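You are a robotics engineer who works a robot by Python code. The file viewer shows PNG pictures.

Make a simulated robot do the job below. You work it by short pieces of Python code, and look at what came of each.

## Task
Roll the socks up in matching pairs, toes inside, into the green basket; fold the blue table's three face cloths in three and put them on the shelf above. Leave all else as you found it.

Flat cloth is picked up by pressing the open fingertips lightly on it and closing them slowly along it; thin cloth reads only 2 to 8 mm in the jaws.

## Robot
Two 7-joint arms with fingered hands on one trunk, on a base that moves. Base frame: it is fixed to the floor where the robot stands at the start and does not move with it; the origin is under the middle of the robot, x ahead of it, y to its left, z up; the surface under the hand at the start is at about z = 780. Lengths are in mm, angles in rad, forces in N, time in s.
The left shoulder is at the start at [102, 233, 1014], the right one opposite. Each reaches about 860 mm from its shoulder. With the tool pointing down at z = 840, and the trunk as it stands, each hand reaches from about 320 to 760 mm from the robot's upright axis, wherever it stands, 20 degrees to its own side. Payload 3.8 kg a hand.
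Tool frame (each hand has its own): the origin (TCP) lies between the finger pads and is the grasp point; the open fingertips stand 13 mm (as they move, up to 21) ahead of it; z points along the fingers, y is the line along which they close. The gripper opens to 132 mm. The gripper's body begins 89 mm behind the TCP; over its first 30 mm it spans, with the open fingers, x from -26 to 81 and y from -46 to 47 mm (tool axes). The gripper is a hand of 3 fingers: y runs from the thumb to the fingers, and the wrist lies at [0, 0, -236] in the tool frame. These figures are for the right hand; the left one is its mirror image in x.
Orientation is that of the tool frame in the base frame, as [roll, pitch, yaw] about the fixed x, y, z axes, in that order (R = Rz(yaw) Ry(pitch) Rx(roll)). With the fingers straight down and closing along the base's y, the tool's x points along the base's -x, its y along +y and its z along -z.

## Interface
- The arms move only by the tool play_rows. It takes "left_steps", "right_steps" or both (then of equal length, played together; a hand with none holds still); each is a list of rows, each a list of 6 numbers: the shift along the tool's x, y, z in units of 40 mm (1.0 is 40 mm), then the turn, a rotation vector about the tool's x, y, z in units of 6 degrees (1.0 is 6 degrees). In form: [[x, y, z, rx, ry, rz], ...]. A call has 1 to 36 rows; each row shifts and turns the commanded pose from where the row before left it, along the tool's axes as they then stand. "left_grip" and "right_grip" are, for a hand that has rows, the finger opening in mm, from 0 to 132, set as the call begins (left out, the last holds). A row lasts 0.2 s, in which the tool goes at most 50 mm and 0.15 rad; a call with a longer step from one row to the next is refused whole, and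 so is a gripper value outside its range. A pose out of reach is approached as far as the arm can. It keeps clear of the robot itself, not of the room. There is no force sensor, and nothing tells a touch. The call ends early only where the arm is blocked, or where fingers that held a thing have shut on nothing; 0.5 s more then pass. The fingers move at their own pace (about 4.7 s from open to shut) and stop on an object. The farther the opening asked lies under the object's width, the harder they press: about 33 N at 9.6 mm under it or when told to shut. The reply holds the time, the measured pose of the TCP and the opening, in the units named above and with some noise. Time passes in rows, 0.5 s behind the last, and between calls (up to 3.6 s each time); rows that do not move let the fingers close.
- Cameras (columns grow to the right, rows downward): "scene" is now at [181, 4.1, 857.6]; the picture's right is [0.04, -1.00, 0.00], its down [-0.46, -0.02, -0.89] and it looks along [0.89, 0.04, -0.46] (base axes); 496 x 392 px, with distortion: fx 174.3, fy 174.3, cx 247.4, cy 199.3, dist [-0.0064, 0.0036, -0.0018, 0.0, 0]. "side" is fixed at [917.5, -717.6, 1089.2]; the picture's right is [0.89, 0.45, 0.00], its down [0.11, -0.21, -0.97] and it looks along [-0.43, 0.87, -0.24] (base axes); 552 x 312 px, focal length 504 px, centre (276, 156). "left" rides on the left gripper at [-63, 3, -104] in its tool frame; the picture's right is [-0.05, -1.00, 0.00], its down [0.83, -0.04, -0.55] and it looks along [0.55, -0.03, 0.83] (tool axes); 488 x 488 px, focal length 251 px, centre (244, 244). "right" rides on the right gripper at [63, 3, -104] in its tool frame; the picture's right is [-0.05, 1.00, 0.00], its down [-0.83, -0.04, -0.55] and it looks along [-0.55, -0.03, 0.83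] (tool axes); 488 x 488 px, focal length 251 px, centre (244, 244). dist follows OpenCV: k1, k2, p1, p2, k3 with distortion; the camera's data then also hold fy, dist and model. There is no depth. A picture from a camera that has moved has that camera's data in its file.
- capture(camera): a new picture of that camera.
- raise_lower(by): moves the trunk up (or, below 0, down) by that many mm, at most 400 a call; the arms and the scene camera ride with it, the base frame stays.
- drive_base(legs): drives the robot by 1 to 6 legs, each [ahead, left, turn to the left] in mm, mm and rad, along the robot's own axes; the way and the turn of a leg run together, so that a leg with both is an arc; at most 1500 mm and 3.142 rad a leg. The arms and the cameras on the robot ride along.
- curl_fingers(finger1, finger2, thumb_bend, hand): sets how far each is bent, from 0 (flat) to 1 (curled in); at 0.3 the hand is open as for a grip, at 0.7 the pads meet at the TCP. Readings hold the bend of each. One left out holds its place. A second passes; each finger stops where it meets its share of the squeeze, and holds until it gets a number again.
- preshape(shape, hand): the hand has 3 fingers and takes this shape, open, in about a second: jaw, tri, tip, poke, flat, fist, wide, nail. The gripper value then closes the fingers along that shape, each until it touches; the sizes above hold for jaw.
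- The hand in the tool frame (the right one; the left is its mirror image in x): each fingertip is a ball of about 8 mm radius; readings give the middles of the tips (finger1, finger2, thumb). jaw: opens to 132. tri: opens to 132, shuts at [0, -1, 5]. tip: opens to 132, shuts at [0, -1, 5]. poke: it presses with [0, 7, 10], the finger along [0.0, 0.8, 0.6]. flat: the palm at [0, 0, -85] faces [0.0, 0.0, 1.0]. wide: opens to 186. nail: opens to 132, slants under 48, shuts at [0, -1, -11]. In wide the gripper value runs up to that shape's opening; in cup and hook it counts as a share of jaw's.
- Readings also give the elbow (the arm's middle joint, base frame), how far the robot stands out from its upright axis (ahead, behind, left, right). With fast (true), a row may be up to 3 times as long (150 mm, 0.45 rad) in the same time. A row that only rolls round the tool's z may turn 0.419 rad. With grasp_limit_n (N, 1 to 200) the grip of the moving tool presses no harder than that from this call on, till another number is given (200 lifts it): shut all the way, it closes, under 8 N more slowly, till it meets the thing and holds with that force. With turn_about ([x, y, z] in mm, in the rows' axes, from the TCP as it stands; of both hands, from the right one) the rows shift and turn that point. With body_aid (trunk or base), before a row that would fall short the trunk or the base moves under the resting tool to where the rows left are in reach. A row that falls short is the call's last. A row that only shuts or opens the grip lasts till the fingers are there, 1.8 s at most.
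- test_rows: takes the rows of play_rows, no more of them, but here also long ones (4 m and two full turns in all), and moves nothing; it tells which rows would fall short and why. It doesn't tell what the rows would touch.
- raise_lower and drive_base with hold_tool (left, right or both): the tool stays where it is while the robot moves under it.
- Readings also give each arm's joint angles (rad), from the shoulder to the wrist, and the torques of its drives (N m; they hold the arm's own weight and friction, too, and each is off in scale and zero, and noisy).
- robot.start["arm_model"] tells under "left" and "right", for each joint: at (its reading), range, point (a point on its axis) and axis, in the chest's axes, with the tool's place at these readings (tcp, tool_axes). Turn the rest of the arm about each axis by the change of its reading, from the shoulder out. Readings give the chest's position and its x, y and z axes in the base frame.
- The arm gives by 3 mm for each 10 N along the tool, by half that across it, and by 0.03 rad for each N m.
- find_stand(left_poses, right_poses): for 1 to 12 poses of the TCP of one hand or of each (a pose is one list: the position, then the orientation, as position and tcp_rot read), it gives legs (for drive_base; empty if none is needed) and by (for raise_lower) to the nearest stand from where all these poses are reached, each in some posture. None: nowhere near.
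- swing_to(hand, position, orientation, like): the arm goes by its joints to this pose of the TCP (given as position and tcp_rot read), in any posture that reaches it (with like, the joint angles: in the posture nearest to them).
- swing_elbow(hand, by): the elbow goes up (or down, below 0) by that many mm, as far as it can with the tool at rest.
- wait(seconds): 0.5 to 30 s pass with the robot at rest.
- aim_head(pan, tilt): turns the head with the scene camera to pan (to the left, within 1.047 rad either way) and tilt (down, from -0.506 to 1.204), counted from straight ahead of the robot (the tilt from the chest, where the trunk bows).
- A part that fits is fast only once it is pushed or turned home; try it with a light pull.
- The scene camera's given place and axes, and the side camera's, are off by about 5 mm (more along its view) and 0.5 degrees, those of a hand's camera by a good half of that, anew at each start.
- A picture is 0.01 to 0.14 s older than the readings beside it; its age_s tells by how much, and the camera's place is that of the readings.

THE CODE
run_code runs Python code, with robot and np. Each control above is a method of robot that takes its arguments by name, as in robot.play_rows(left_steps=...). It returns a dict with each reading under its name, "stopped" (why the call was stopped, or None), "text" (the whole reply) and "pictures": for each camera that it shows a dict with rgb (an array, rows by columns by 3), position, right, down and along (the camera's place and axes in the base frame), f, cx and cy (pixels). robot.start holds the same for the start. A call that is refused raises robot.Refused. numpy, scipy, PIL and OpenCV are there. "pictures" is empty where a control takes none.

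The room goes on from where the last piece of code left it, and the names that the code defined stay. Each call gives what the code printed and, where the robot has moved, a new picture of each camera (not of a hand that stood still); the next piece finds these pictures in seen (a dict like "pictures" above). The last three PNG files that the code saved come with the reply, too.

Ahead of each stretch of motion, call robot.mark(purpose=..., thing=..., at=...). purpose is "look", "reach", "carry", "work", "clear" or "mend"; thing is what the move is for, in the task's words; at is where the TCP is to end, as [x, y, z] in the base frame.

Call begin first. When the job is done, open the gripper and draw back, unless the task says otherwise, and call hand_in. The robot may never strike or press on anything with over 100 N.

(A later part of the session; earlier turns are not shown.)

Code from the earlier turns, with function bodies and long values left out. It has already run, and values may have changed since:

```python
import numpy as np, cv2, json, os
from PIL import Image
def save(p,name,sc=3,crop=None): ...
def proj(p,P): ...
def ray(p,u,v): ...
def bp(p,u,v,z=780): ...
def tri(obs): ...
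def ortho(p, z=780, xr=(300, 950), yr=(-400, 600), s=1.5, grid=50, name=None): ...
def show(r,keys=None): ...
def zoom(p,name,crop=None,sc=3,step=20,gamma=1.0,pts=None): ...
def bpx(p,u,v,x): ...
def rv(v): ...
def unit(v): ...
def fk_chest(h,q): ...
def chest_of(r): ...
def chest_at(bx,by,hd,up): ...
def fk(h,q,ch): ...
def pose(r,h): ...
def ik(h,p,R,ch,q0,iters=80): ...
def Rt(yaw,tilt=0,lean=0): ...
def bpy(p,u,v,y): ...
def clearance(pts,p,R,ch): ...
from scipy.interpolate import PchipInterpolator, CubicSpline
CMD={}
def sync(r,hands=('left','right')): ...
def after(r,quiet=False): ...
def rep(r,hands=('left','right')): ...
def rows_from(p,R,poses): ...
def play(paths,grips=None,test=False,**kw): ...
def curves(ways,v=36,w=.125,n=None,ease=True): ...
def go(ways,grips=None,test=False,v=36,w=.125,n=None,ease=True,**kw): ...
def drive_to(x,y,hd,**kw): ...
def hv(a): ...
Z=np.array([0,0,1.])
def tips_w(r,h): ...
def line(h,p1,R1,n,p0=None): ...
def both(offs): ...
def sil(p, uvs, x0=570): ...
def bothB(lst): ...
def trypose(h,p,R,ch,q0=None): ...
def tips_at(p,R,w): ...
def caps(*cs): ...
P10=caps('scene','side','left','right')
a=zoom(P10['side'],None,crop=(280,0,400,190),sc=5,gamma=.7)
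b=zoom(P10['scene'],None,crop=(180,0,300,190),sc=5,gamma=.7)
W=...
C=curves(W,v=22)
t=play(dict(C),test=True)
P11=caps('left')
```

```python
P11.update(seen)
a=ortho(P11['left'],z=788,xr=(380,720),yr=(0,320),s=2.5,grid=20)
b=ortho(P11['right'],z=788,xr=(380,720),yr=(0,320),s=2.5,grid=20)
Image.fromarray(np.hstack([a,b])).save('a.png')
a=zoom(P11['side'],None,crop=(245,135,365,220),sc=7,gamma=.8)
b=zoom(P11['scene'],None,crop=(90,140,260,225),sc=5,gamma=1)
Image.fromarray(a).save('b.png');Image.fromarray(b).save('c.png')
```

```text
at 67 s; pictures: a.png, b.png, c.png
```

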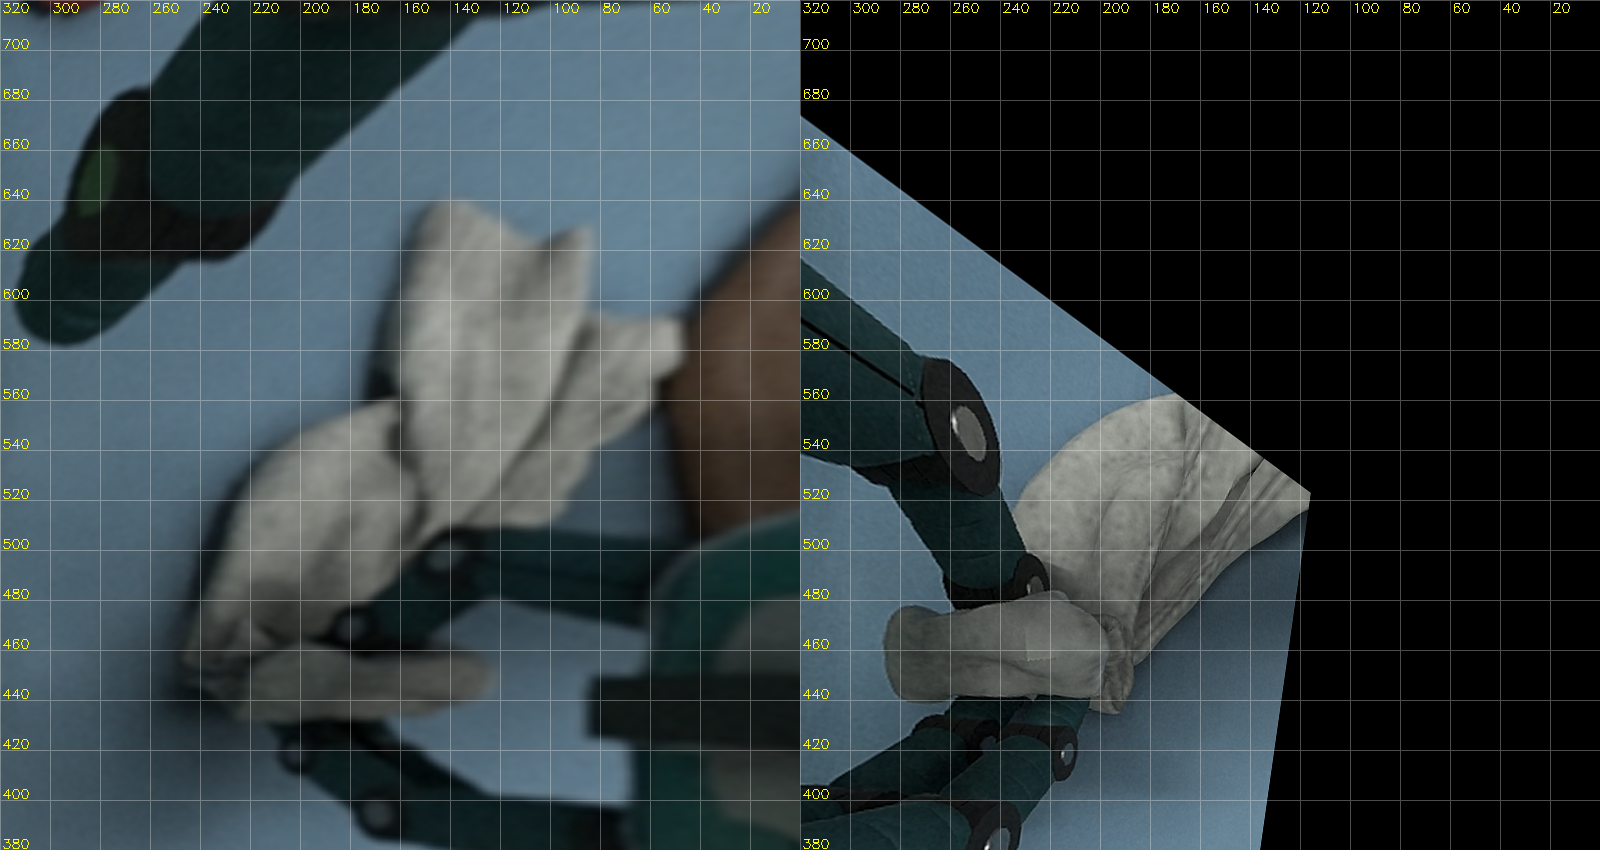

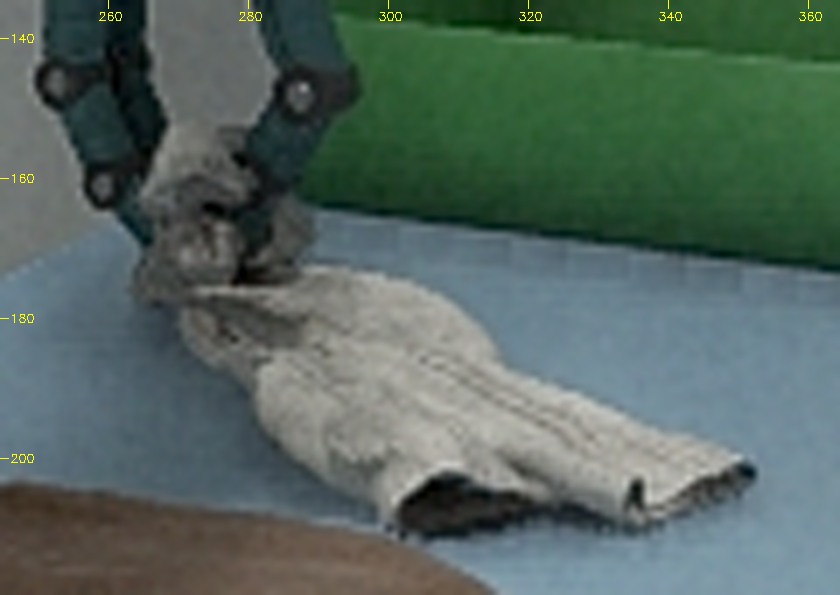

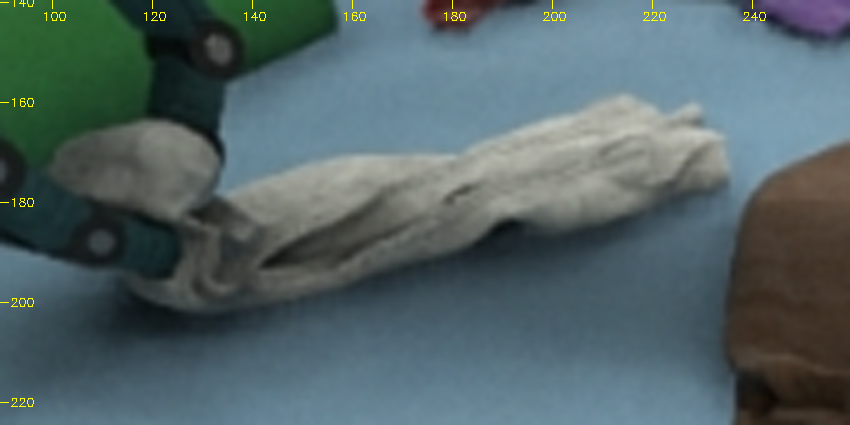

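```python
def seq(h,segs):
    """segs: list of callables giving poses from the running pose"""
    keep=CMD[h];out=[]
    for f in segs:
        a=f();out+=a;CMD[h]=a[-1]
    CMD[h]=keep;return out
def at_pt(pt_world,R,pt_tool): return (np.array(pt_world,float)-R@np.array(pt_tool,float),R)
th=np.array([0,-18,4.])
p,R=CMD['right'];T0=p+R@th;print(T0)
d=hv(330)
T1=np.array([T0[0],T0[1]-4,803]);T2=T1+d*8-Z*4;T3=T1+d*17-Z*6
robot.mark(purpose="work",thing="the white pair, rolling from the toes",at=[float(v) for v in at_pt(T3,Rt(150,-58),th)[0]])
W={'right':[at_pt(T1,Rt(158,-10),th),at_pt(T2,Rt(150,-33),th),at_pt(T3,Rt(150,-58),th)]}
C=curves(W,v=10,w=.11);t=play(dict(C),test=True)
if 'every row is in reach' in t['text']:
    r=play(C);rep(r,['right'])
P12=caps('left')
zoom(P12['left'],'a.png',crop=(180,220,400,380),sc=5,gamma=.7);
```

```text
[457.93 213.43 814.  ]
every row is in reach
right fingertips at the last pose, as now bent (base frame): [[457.0, 196.0, 812.0], [469.0, 217.0, 812.0], [471.0, 201.0, 796.0]]
right t 70.4 pos [467.  204.3 815.2] err [-0.33  0.3   0.82] rot [-0.02 -0.08  0.05] w 1.0 tips [[11.7, 1.2, 5.9], [-12.0, 2.2, 6.2], [0.3, -16.8, 3.6]] 
    q [1.44, 0.653, -1.077, 1.246, -0.937, 1.157, 1.702] tq [15.82, 3.34, 6.2, 2.56, 0.54, -0.04, -0.04] elb [582.0, -186.1, 984.1]
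at 71 s; pictures: scene, right, side, a.png
```

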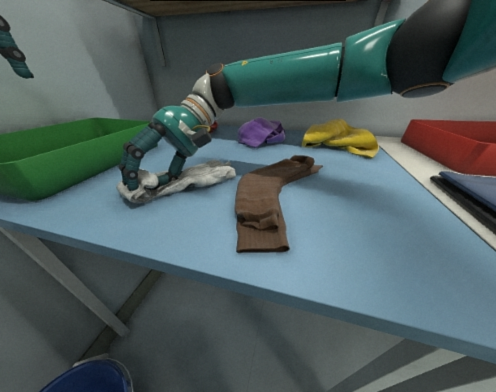

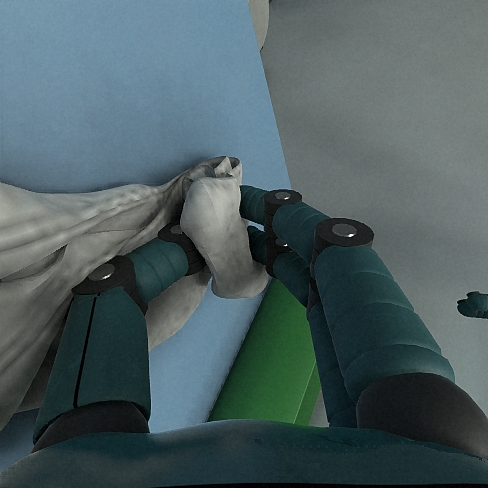

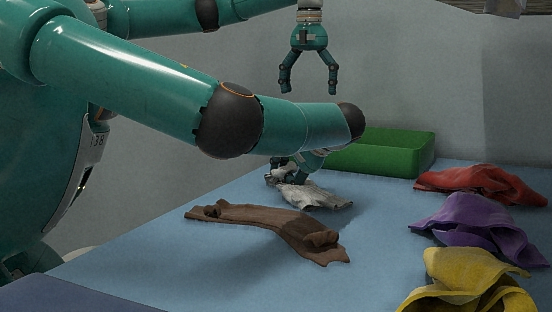

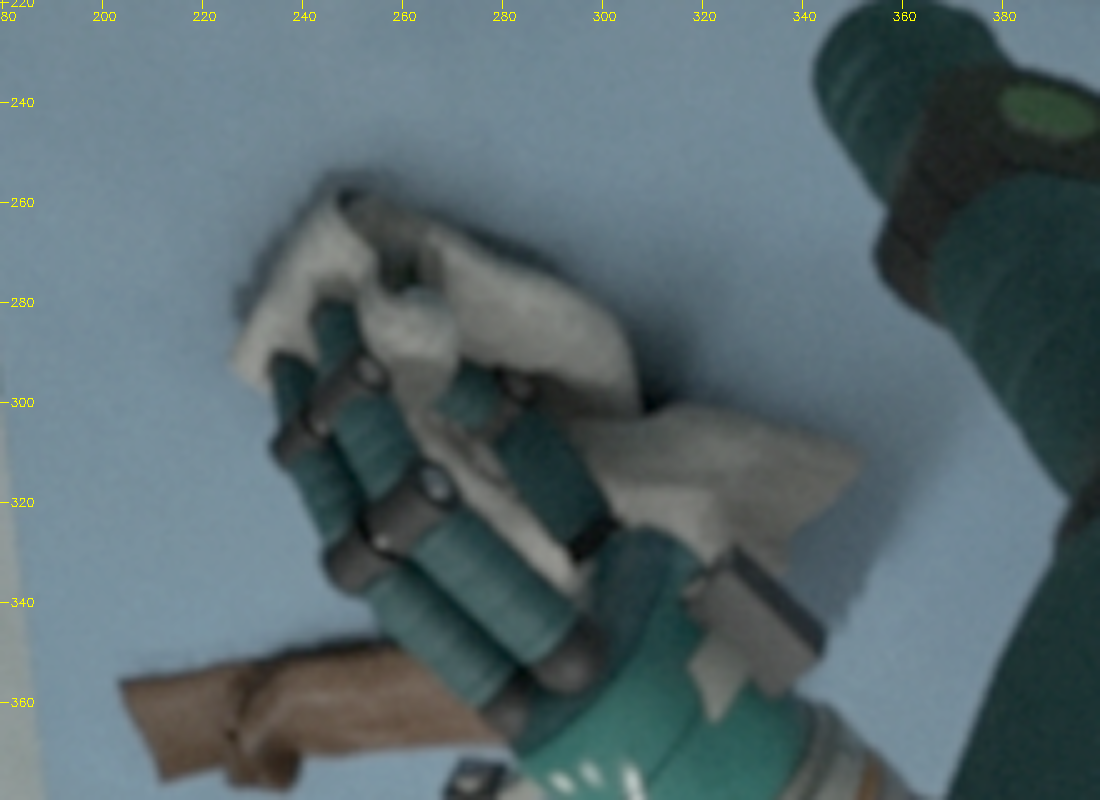

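```python
th2=np.array([0,-31.5,4.])
A=seq('right',[lambda:line('right',*at_pt(T3+Z*2,Rt(150,-58),th2),7),
   lambda:curves({'right':[at_pt(T3+d*22+Z*6,Rt(150,-54),th2),at_pt(T3+d*50+Z*16,Rt(150,-42),th2),at_pt(T3+d*70+Z*55,Rt(150,-20),th2)]},v=13,w=.11)['right']])
r=play({'right':A},{'right':45});rep(r,['right'])
P13=caps('left')
zoom(P13['left'],'a.png',crop=(180,220,400,380),sc=5,gamma=.7);
```

```text
right t 78.0 pos [509.2 179.8 867.5] err [ 0.37 -0.25  0.97] rot [-0.09 -0.2   0.21] w 43.9 tips [[11.5, 29.2, 5.2], [-12.3, 30.7, 4.7], [-0.4, -31.7, 5.0]] 
    q [1.85, 0.747, -1.332, 1.478, -1.293, 1.279, 2.218] tq [16.22, 3.39, 7.04, 0.67, 0.2, -0.1, -0.09] elb [600.2, -159.0, 1110.1]
at 78 s; pictures: scene, right, side, a.png
```

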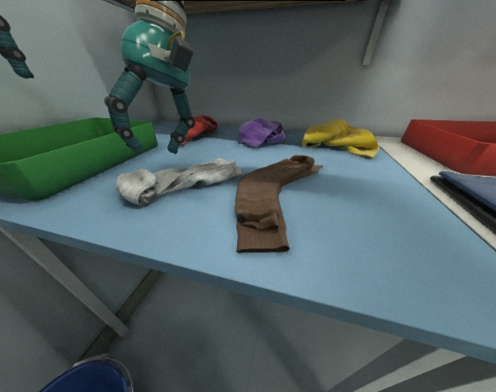

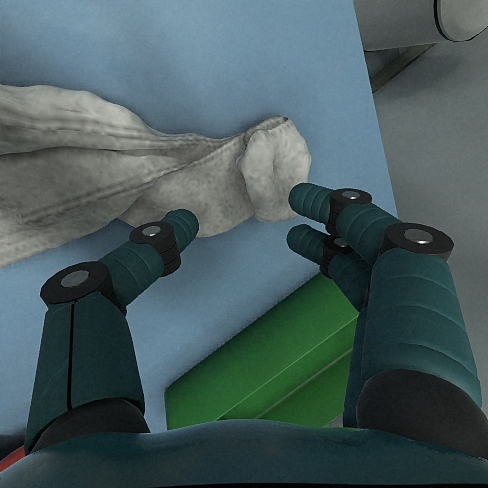

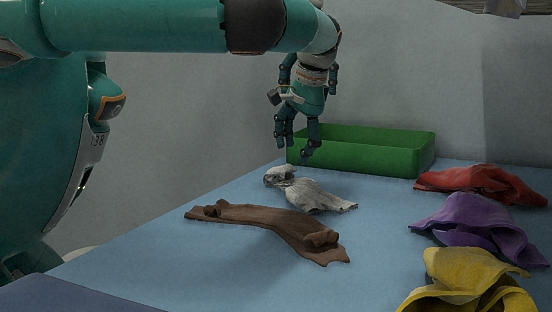

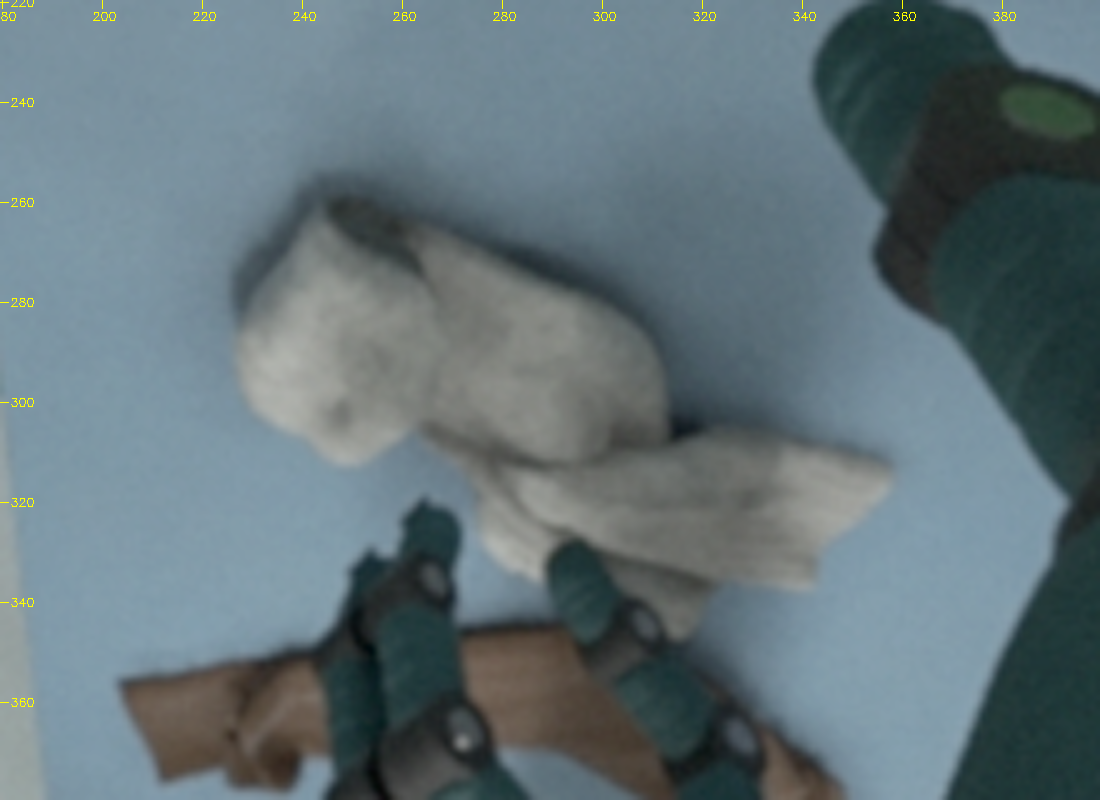

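```python
P13.update(seen)
def views(P,z=800,xr=(380,720),yr=(0,320),side=(245,140,365,220),scene=(100,140,260,220)):
    a=ortho(P['left'],z=z,xr=xr,yr=yr,s=2.5,grid=20)
    b=ortho(P['right'],z=z,xr=xr,yr=yr,s=2.5,grid=20)
    Image.fromarray(np.hstack([a,b])).save('a.png')
    a=zoom(P['side'],None,crop=side,sc=8,gamma=.8);b=zoom(P['scene'],None,crop=scene,sc=6,gamma=1)
    w=max(a.shape[1],b.shape[1]);pad=lambda m:np.pad(m,((0,0),(0,w-m.shape[1]),(0,0)))
    Image.fromarray(np.vstack([pad(a),pad(b)])).save('b.png')
views(P13)
zoom(P13['right'],'c.png',crop=(100,90,340,260),sc=5,gamma=.8)
print('core centre',tri([(P13['left'],247,290),(P13['right'],276,170),(P13['scene'],136,186),(P13['side'],278,176)]))
```

```text
core centre (array([463.46, 200.71, 800.89]), [3.011149920390969, 1.8677023789615594, 2.754843007455548, 3.2299404860488945])
at 78 s; pictures: a.png, b.png, c.png
```

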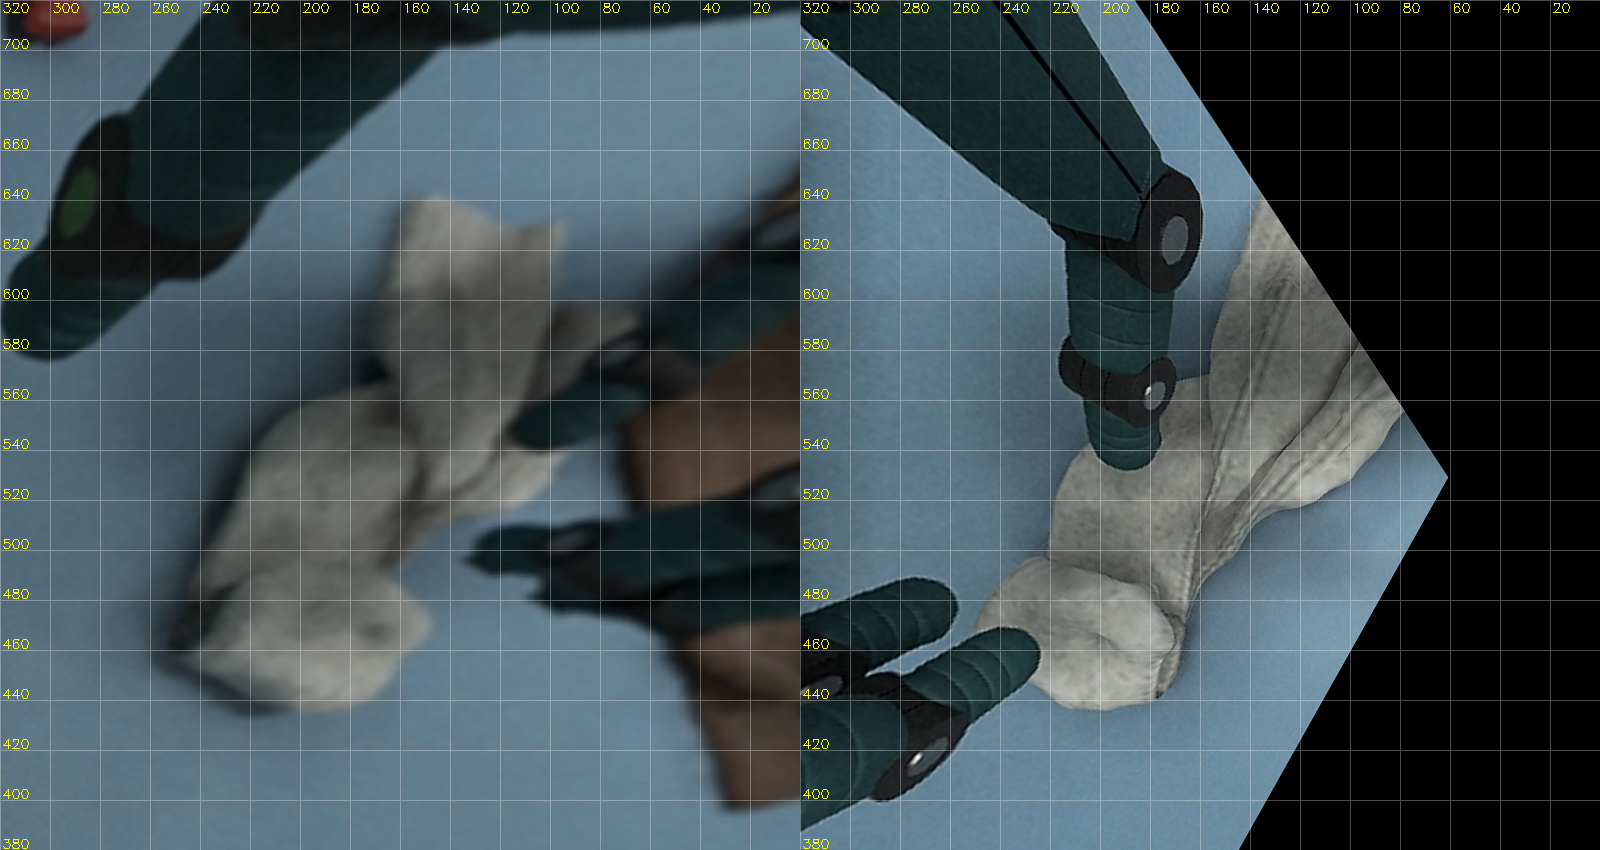

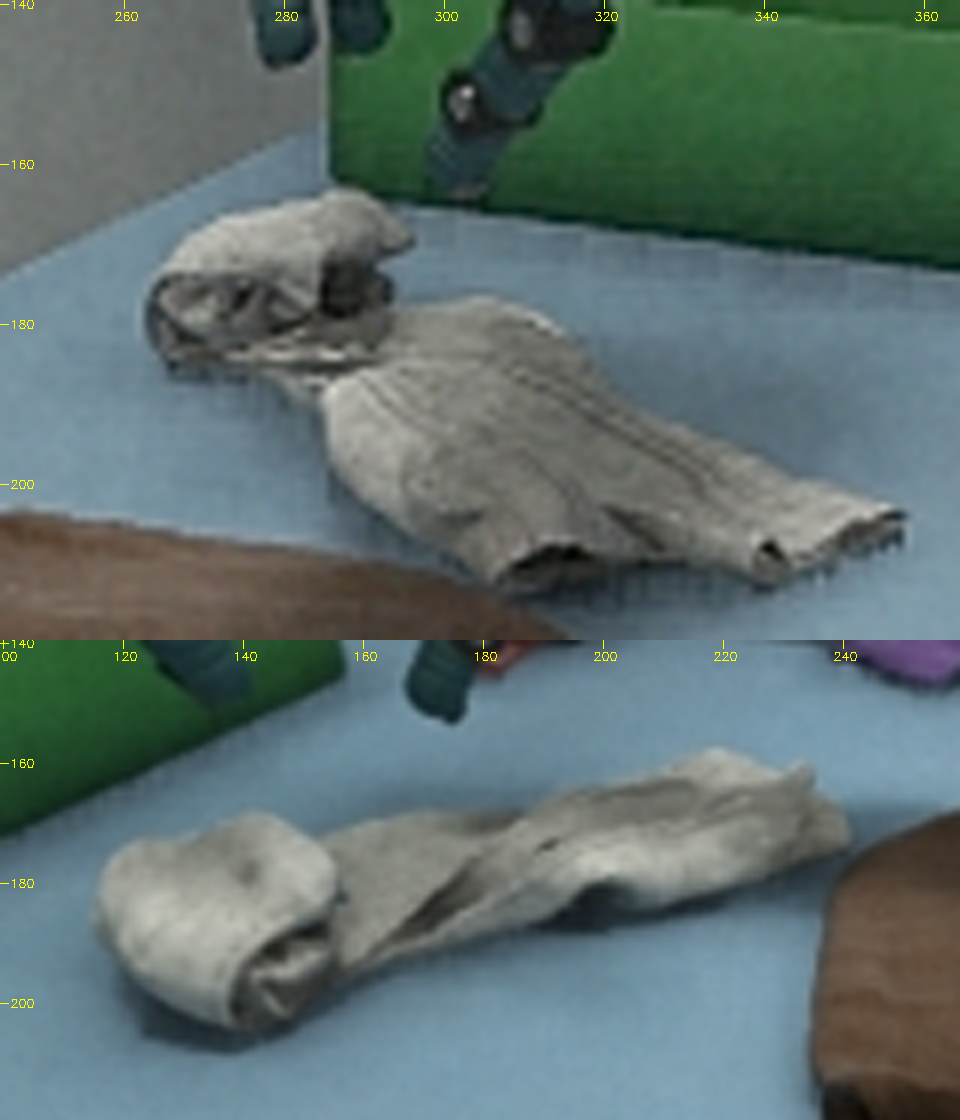

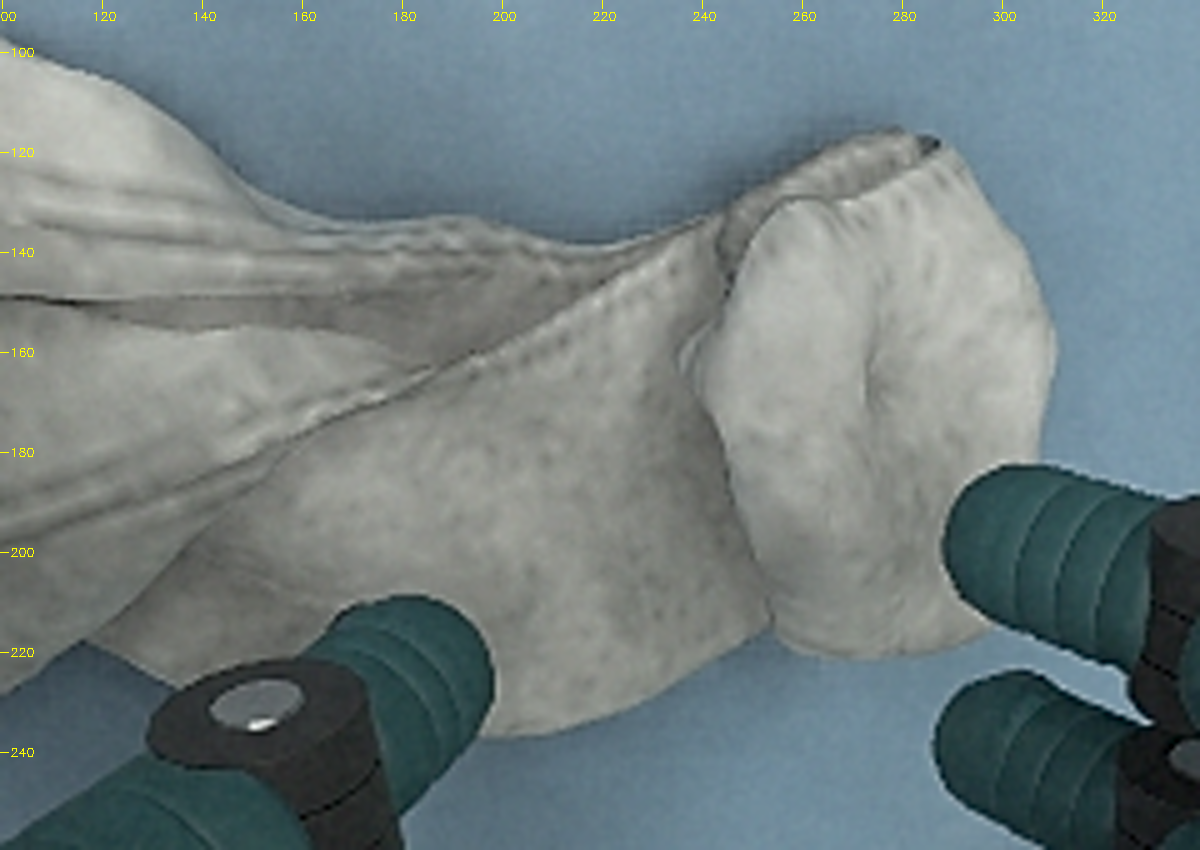

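```python
def sz(c,d,s,z): return np.array([c[0],c[1],0.])+hv(d)*s+Z*z
ctr=np.array([0,0,4.5])
c=np.array([464,201.]);d=336;yaw=d-180;tb=28
def pose_f(c,d,s,z,tilt,w):  # pose with the finger tips' middle at (s,z)
    return at_pt(sz(c,d,s,z),Rt(d-180,tilt),[0,w/2+8,5])
def pose_t(c,d,s,z,tilt,w):  # pose with the thumb tip at (s,z)
    return at_pt(sz(c,d,s,z),Rt(d-180,tilt),[0,-w/2-9,4])
W={'right':[pose_f(c,d,-35,842,12,62),pose_f(c,d,-45,812,24,62),pose_f(c,d,-40,790.5,tb,62)]}
C=curves(W,v=16,w=.12);t=play(dict(C),test=True)
if 'every row is in reach' in t['text']:
    r=play(C,{'right':62});rep(r,['right'])
P14=caps('left')
zoom(P14['left'],'a.png',crop=(160,220,380,380),sc=5,gamma=.7);
```

```text
every row is in reach
right fingertips at the last pose, as now bent (base frame): [[430.0, 203.0, 795.0], [439.0, 225.0, 795.0], [484.0, 192.0, 824.0]]
right t 80.4 pos [457. 204. 814.] err [ 0.23 -0.22  0.78] rot [-0.12  0.16  0.06] w 61.7 tips [[11.9, 39.3, 5.4], [-11.9, 39.4, 5.2], [0.8, -40.3, 4.2]] 
    q [2.105, 0.164, -1.709, 1.286, -1.635, 1.597, 2.592] tq [15.0, 5.14, 5.51, -0.13, -0.32, 0.31, -0.04] elb [477.0, -2.0, 1129.0]
at 80 s; pictures: scene, right, side, a.png
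```

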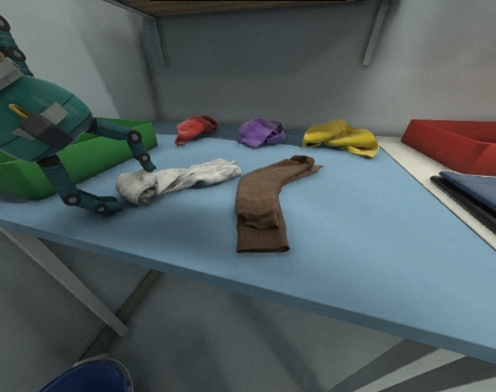

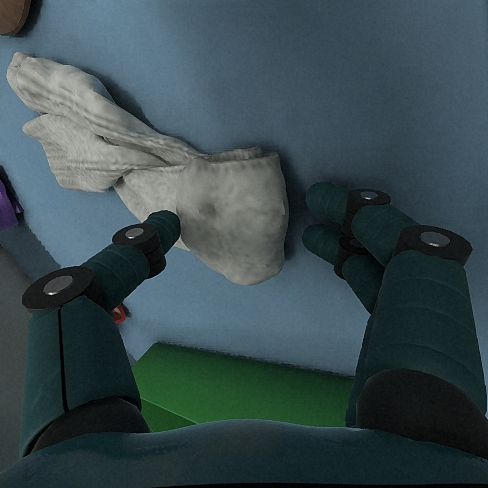

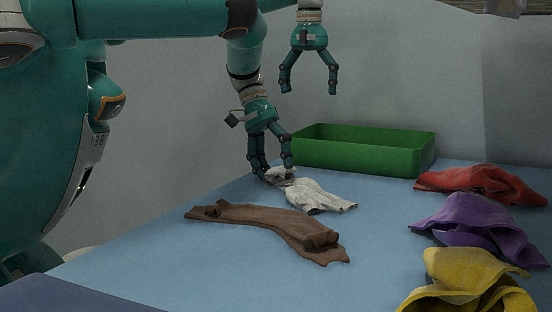

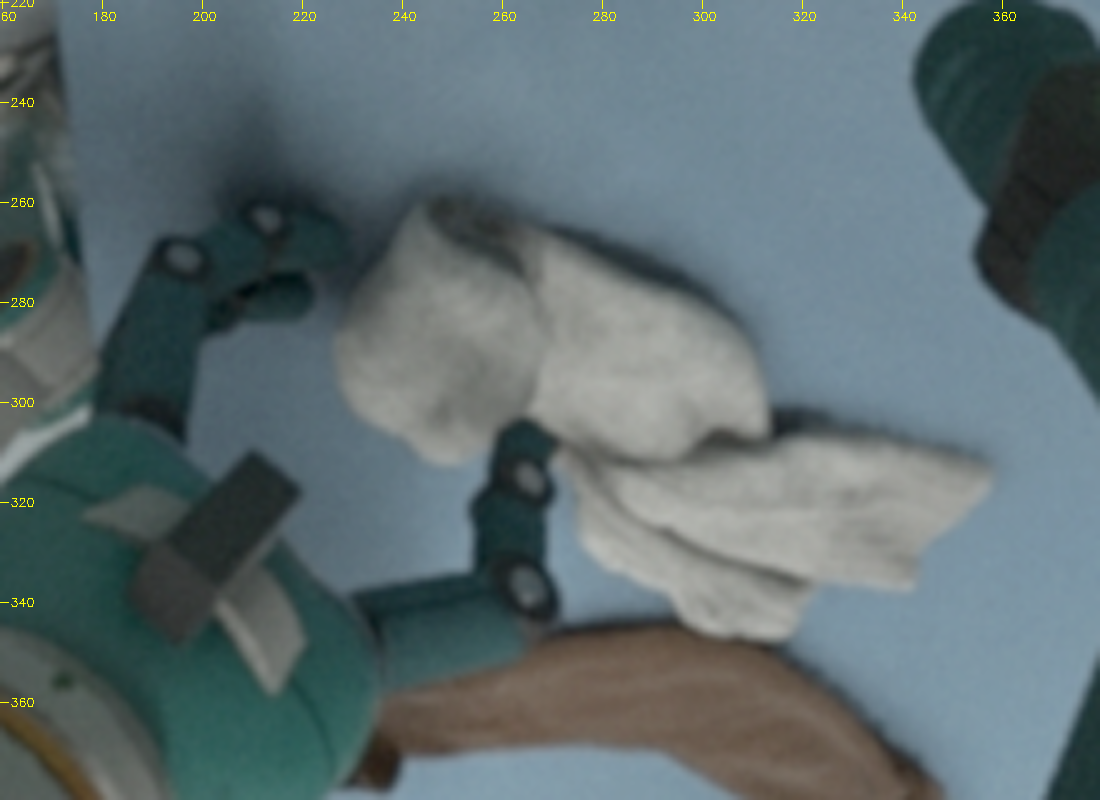

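```python
wq=12
d2=328
c2=sz(c,d,-6,0)[:2]
A=seq('right',[lambda:line('right',*pose_f(c,d,-20,790,tb,wq),9),
  lambda:curves({'right':[at_pt(sz(c2,d2,9,800),Rt(153,0),ctr),at_pt(sz(c2,d2,20,805),Rt(150,-28),ctr),at_pt(sz(c2,d2,31,811),Rt(148,-56),ctr)]},v=10,w=.115)['right']])
t=play({'right':A},test=True)
if 'every row is in reach' in t['text']:
    r=play({'right':A},{'right':wq});rep(r,['right'])
P15=caps('left')
zoom(P15['left'],'a.png',crop=(180,220,400,380),sc=5,gamma=.7);
```

```text
every row is in reach
right fingertips at the last pose, as now bent (base frame): [[460.0, 188.0, 843.0], [473.0, 209.0, 843.0], [504.0, 175.0, 778.0]]
right t 85.6 pos [488.9 184.6 814.1] err [ 0.93 -0.44  0.58] rot [0.22 0.05 0.24] w 8.2 tips [[11.8, 11.3, 5.0], [-12.3, 10.3, 4.5], [0.4, -12.4, 3.2]] 
    q [1.431, 0.728, -1.087, 1.295, -0.941, 1.143, 1.723] tq [16.06, 4.03, 6.13, 3.05, 0.5, -0.14, 0.01] elb [591.0, -207.0, 993.2]
at 86 s; pictures: scene, right, side, a.png
```

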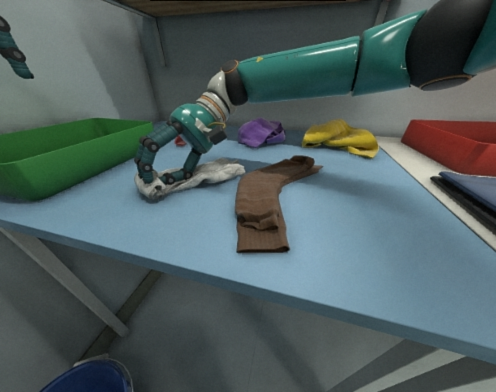

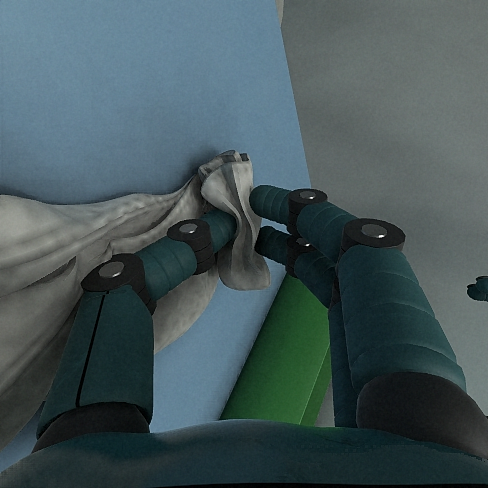

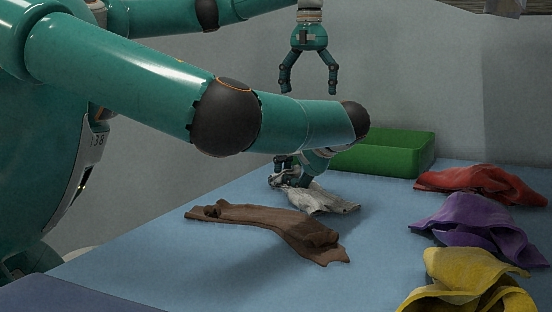

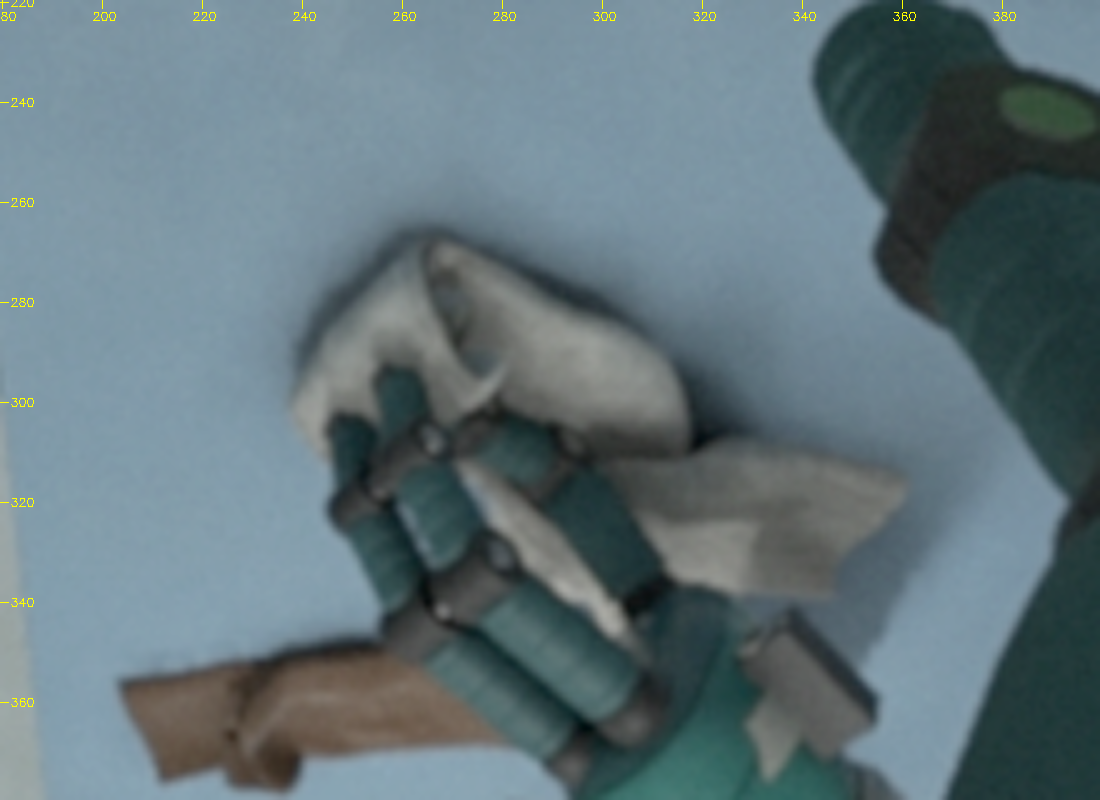

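```python
def ft_path(c,d,keys,n,w0,w1,lag=.3):
    """keys: (fraction, finger s, finger z, tilt); the opening runs from w0 to w1 at its own pace"""
    k=np.array(keys,float);f=PchipInterpolator(k[:,0],k[:,1:]);out=[]
    for i in range(n):
        s_,z_,tl=f((i+1)/n);w=w0+np.sign(w1-w0)*min(abs(w1-w0),5.6*(i+1+lag))
        out.append(pose_f(c,d,s_,z_,tl,w))
    return out
p,R=CMD['right'];f0=p+R@np.array([0,12,5.]);s0=(f0-sz(c2,d2,0,0))@hv(d2);print(s0,f0)
A=ft_path(c2,d2,[(0,s0,f0[2],-56),(.2,s0+3,828,-43),(.45,s0+9,828,-27),(.7,s0+16,818,-10),(1,s0+20,804,8)],12,8,52)
keep=CMD['right'];CMD['right']=A[-1]
A+=curves({'right':[pose_f(c2,d2,s0+16,825,8,52),pose_f(c2,d2,s0-2,842,8,52)]},v=12)['right'];CMD['right']=keep
r=play({'right':A},{'right':52});rep(r,['right'])
P16=caps('left','right','side','scene');views(P16);zoom(P16['right'],'c.png',crop=(100,90,360,290),sc=4,gamma=.8);
```

```text
23.875166372073476 [478.77 190.79 820.67]
right t 89.4 pos [505.4 173.8 852.3] err [ 0.37 -0.58  0.62] rot [-0.    0.01  0.1 ] w 51.5 tips [[12.8, 34.6, 4.5], [-12.0, 34.2, 5.0], [-0.2, -34.6, 3.4]] 
    q [2.033, 0.543, -1.538, 1.484, -1.524, 1.473, 2.536] tq [16.66, 3.46, 6.35, 0.49, -0.1, 0.17, 0.02] elb [562.1, -88.9, 1146.2]
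at 89 s; pictures: scene, right, side, a.png, b.png, c.png
```

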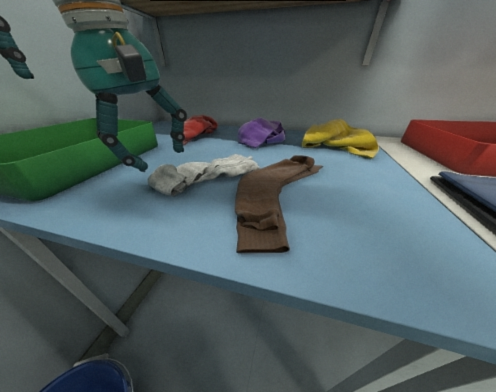

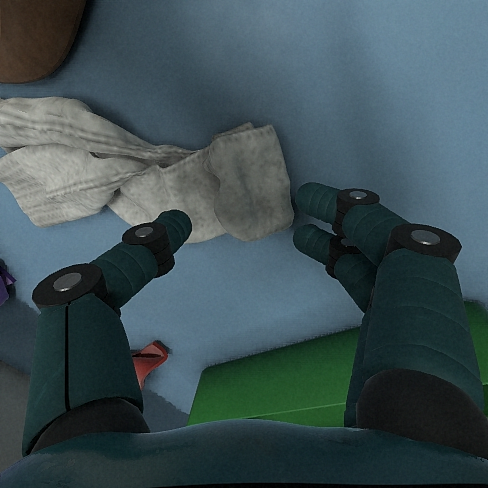

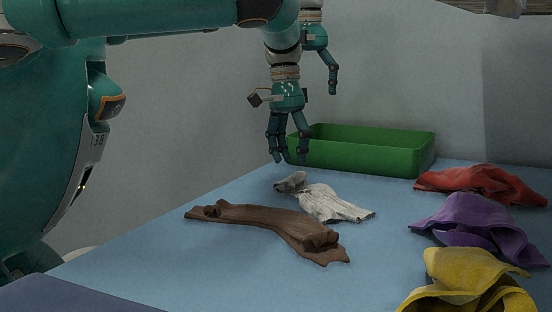

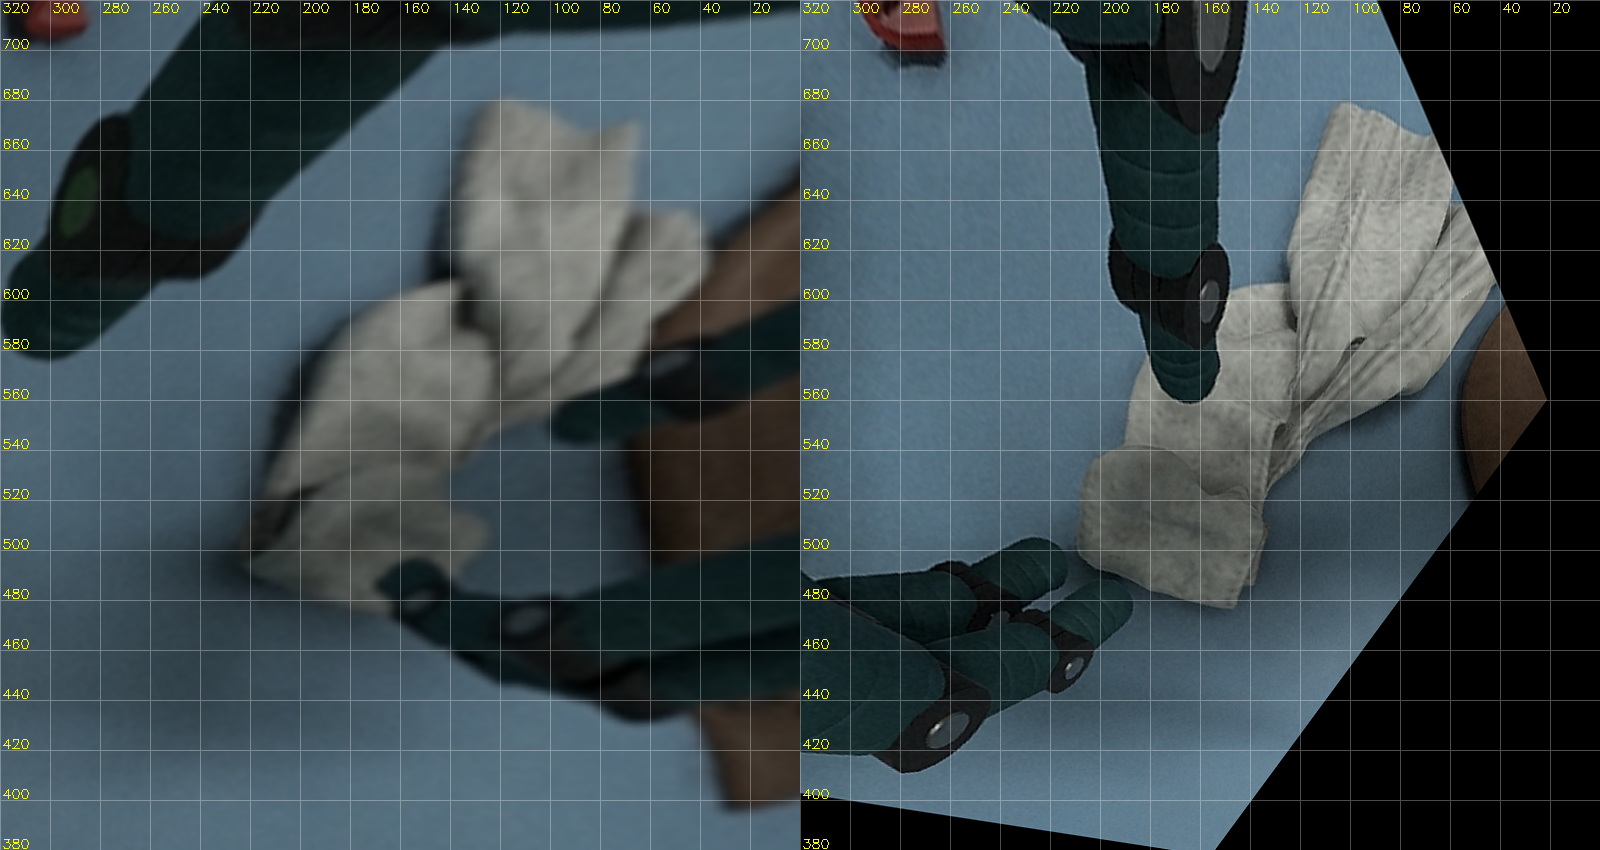

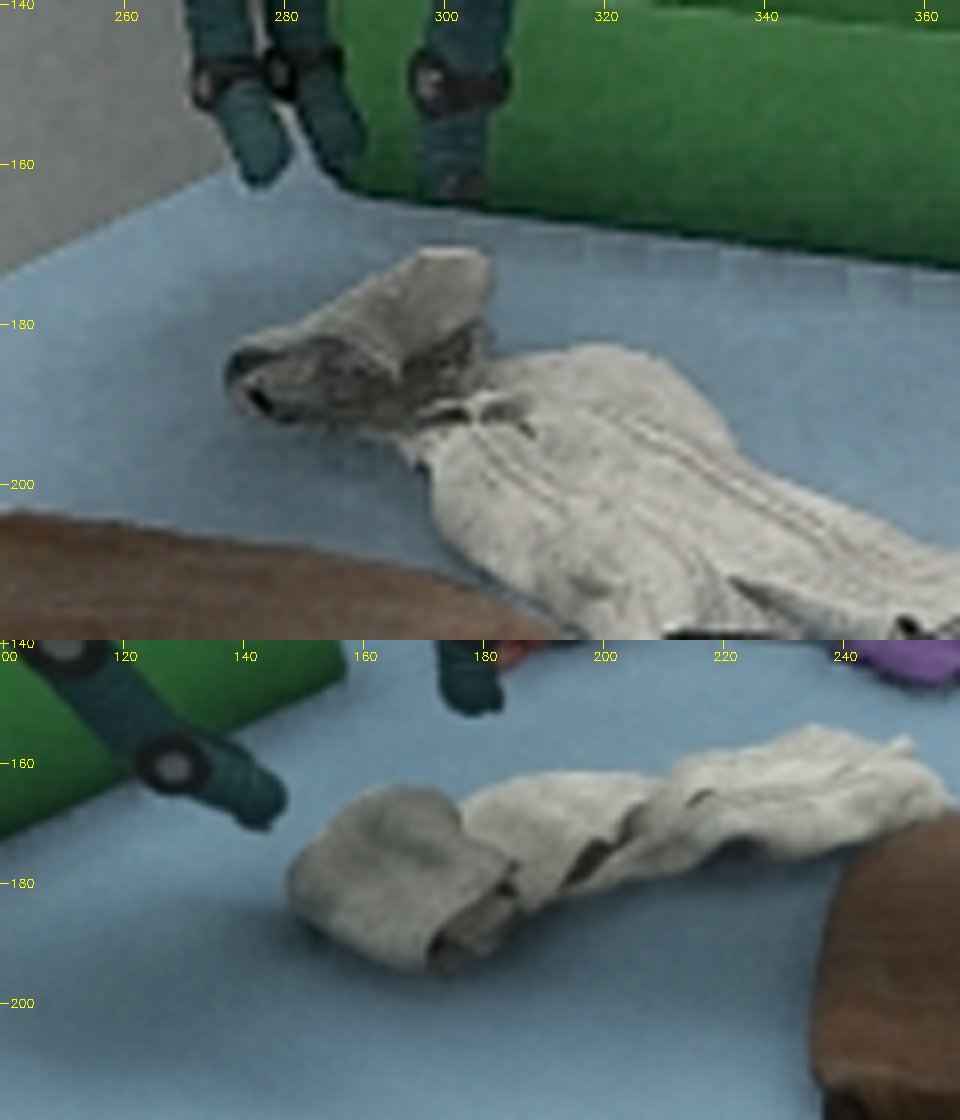

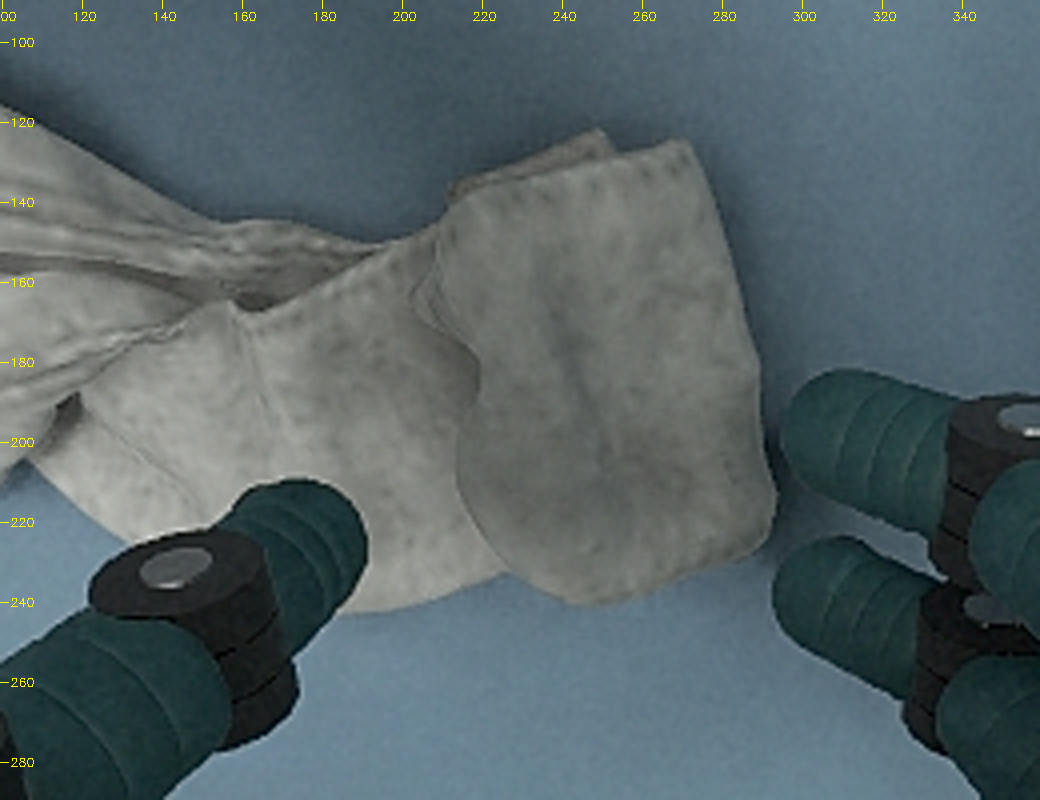

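```python
P=P16
print('rear right',tri([(P['side'],273,185.5),(P['scene'],171.5,191),(P['right'],269,125)]))
print('rear left',tri([(P['scene'],148,180),(P['right'],291,221),(P['left'],*proj(P['left'],[492,222,800]))]))
print('front left top',tri([(P['side'],303,172),(P['right'],222,222),(P['scene'],171,166)]))
print('front right',tri([(P['side'],294,186),(P['right'],210,150),(P['scene'],184,178)]))
zoom(P['left'],'a.png',crop=(230,255,330,335),sc=10,gamma=.7)
zoom(P['scene'],'b.png',crop=(140,150,220,205),sc=14,gamma=.8)
zoom(P['side'],'c.png',crop=(265,162,335,210),sc=16,gamma=.7);
```

```text
rear right (array([477.81, 147.42, 792.54]), [0.5949933481244615, 1.165079911776065, 1.0849686412714445])
rear left (array([496.91, 211.92, 791.29]), [1.8784511440680145, 2.9194744477049888, 3.6498997973943217])
front left top (array([529.19, 177.39, 816.5 ]), [3.74615751329209, 2.0656083009358612, 4.476953495479855])
front right (array([519.35, 143.99, 796.88]), [6.206936899101097, 6.578781503923364, 3.9806168727558298])
at 89 s; pictures: a.png, b.png, c.png
```

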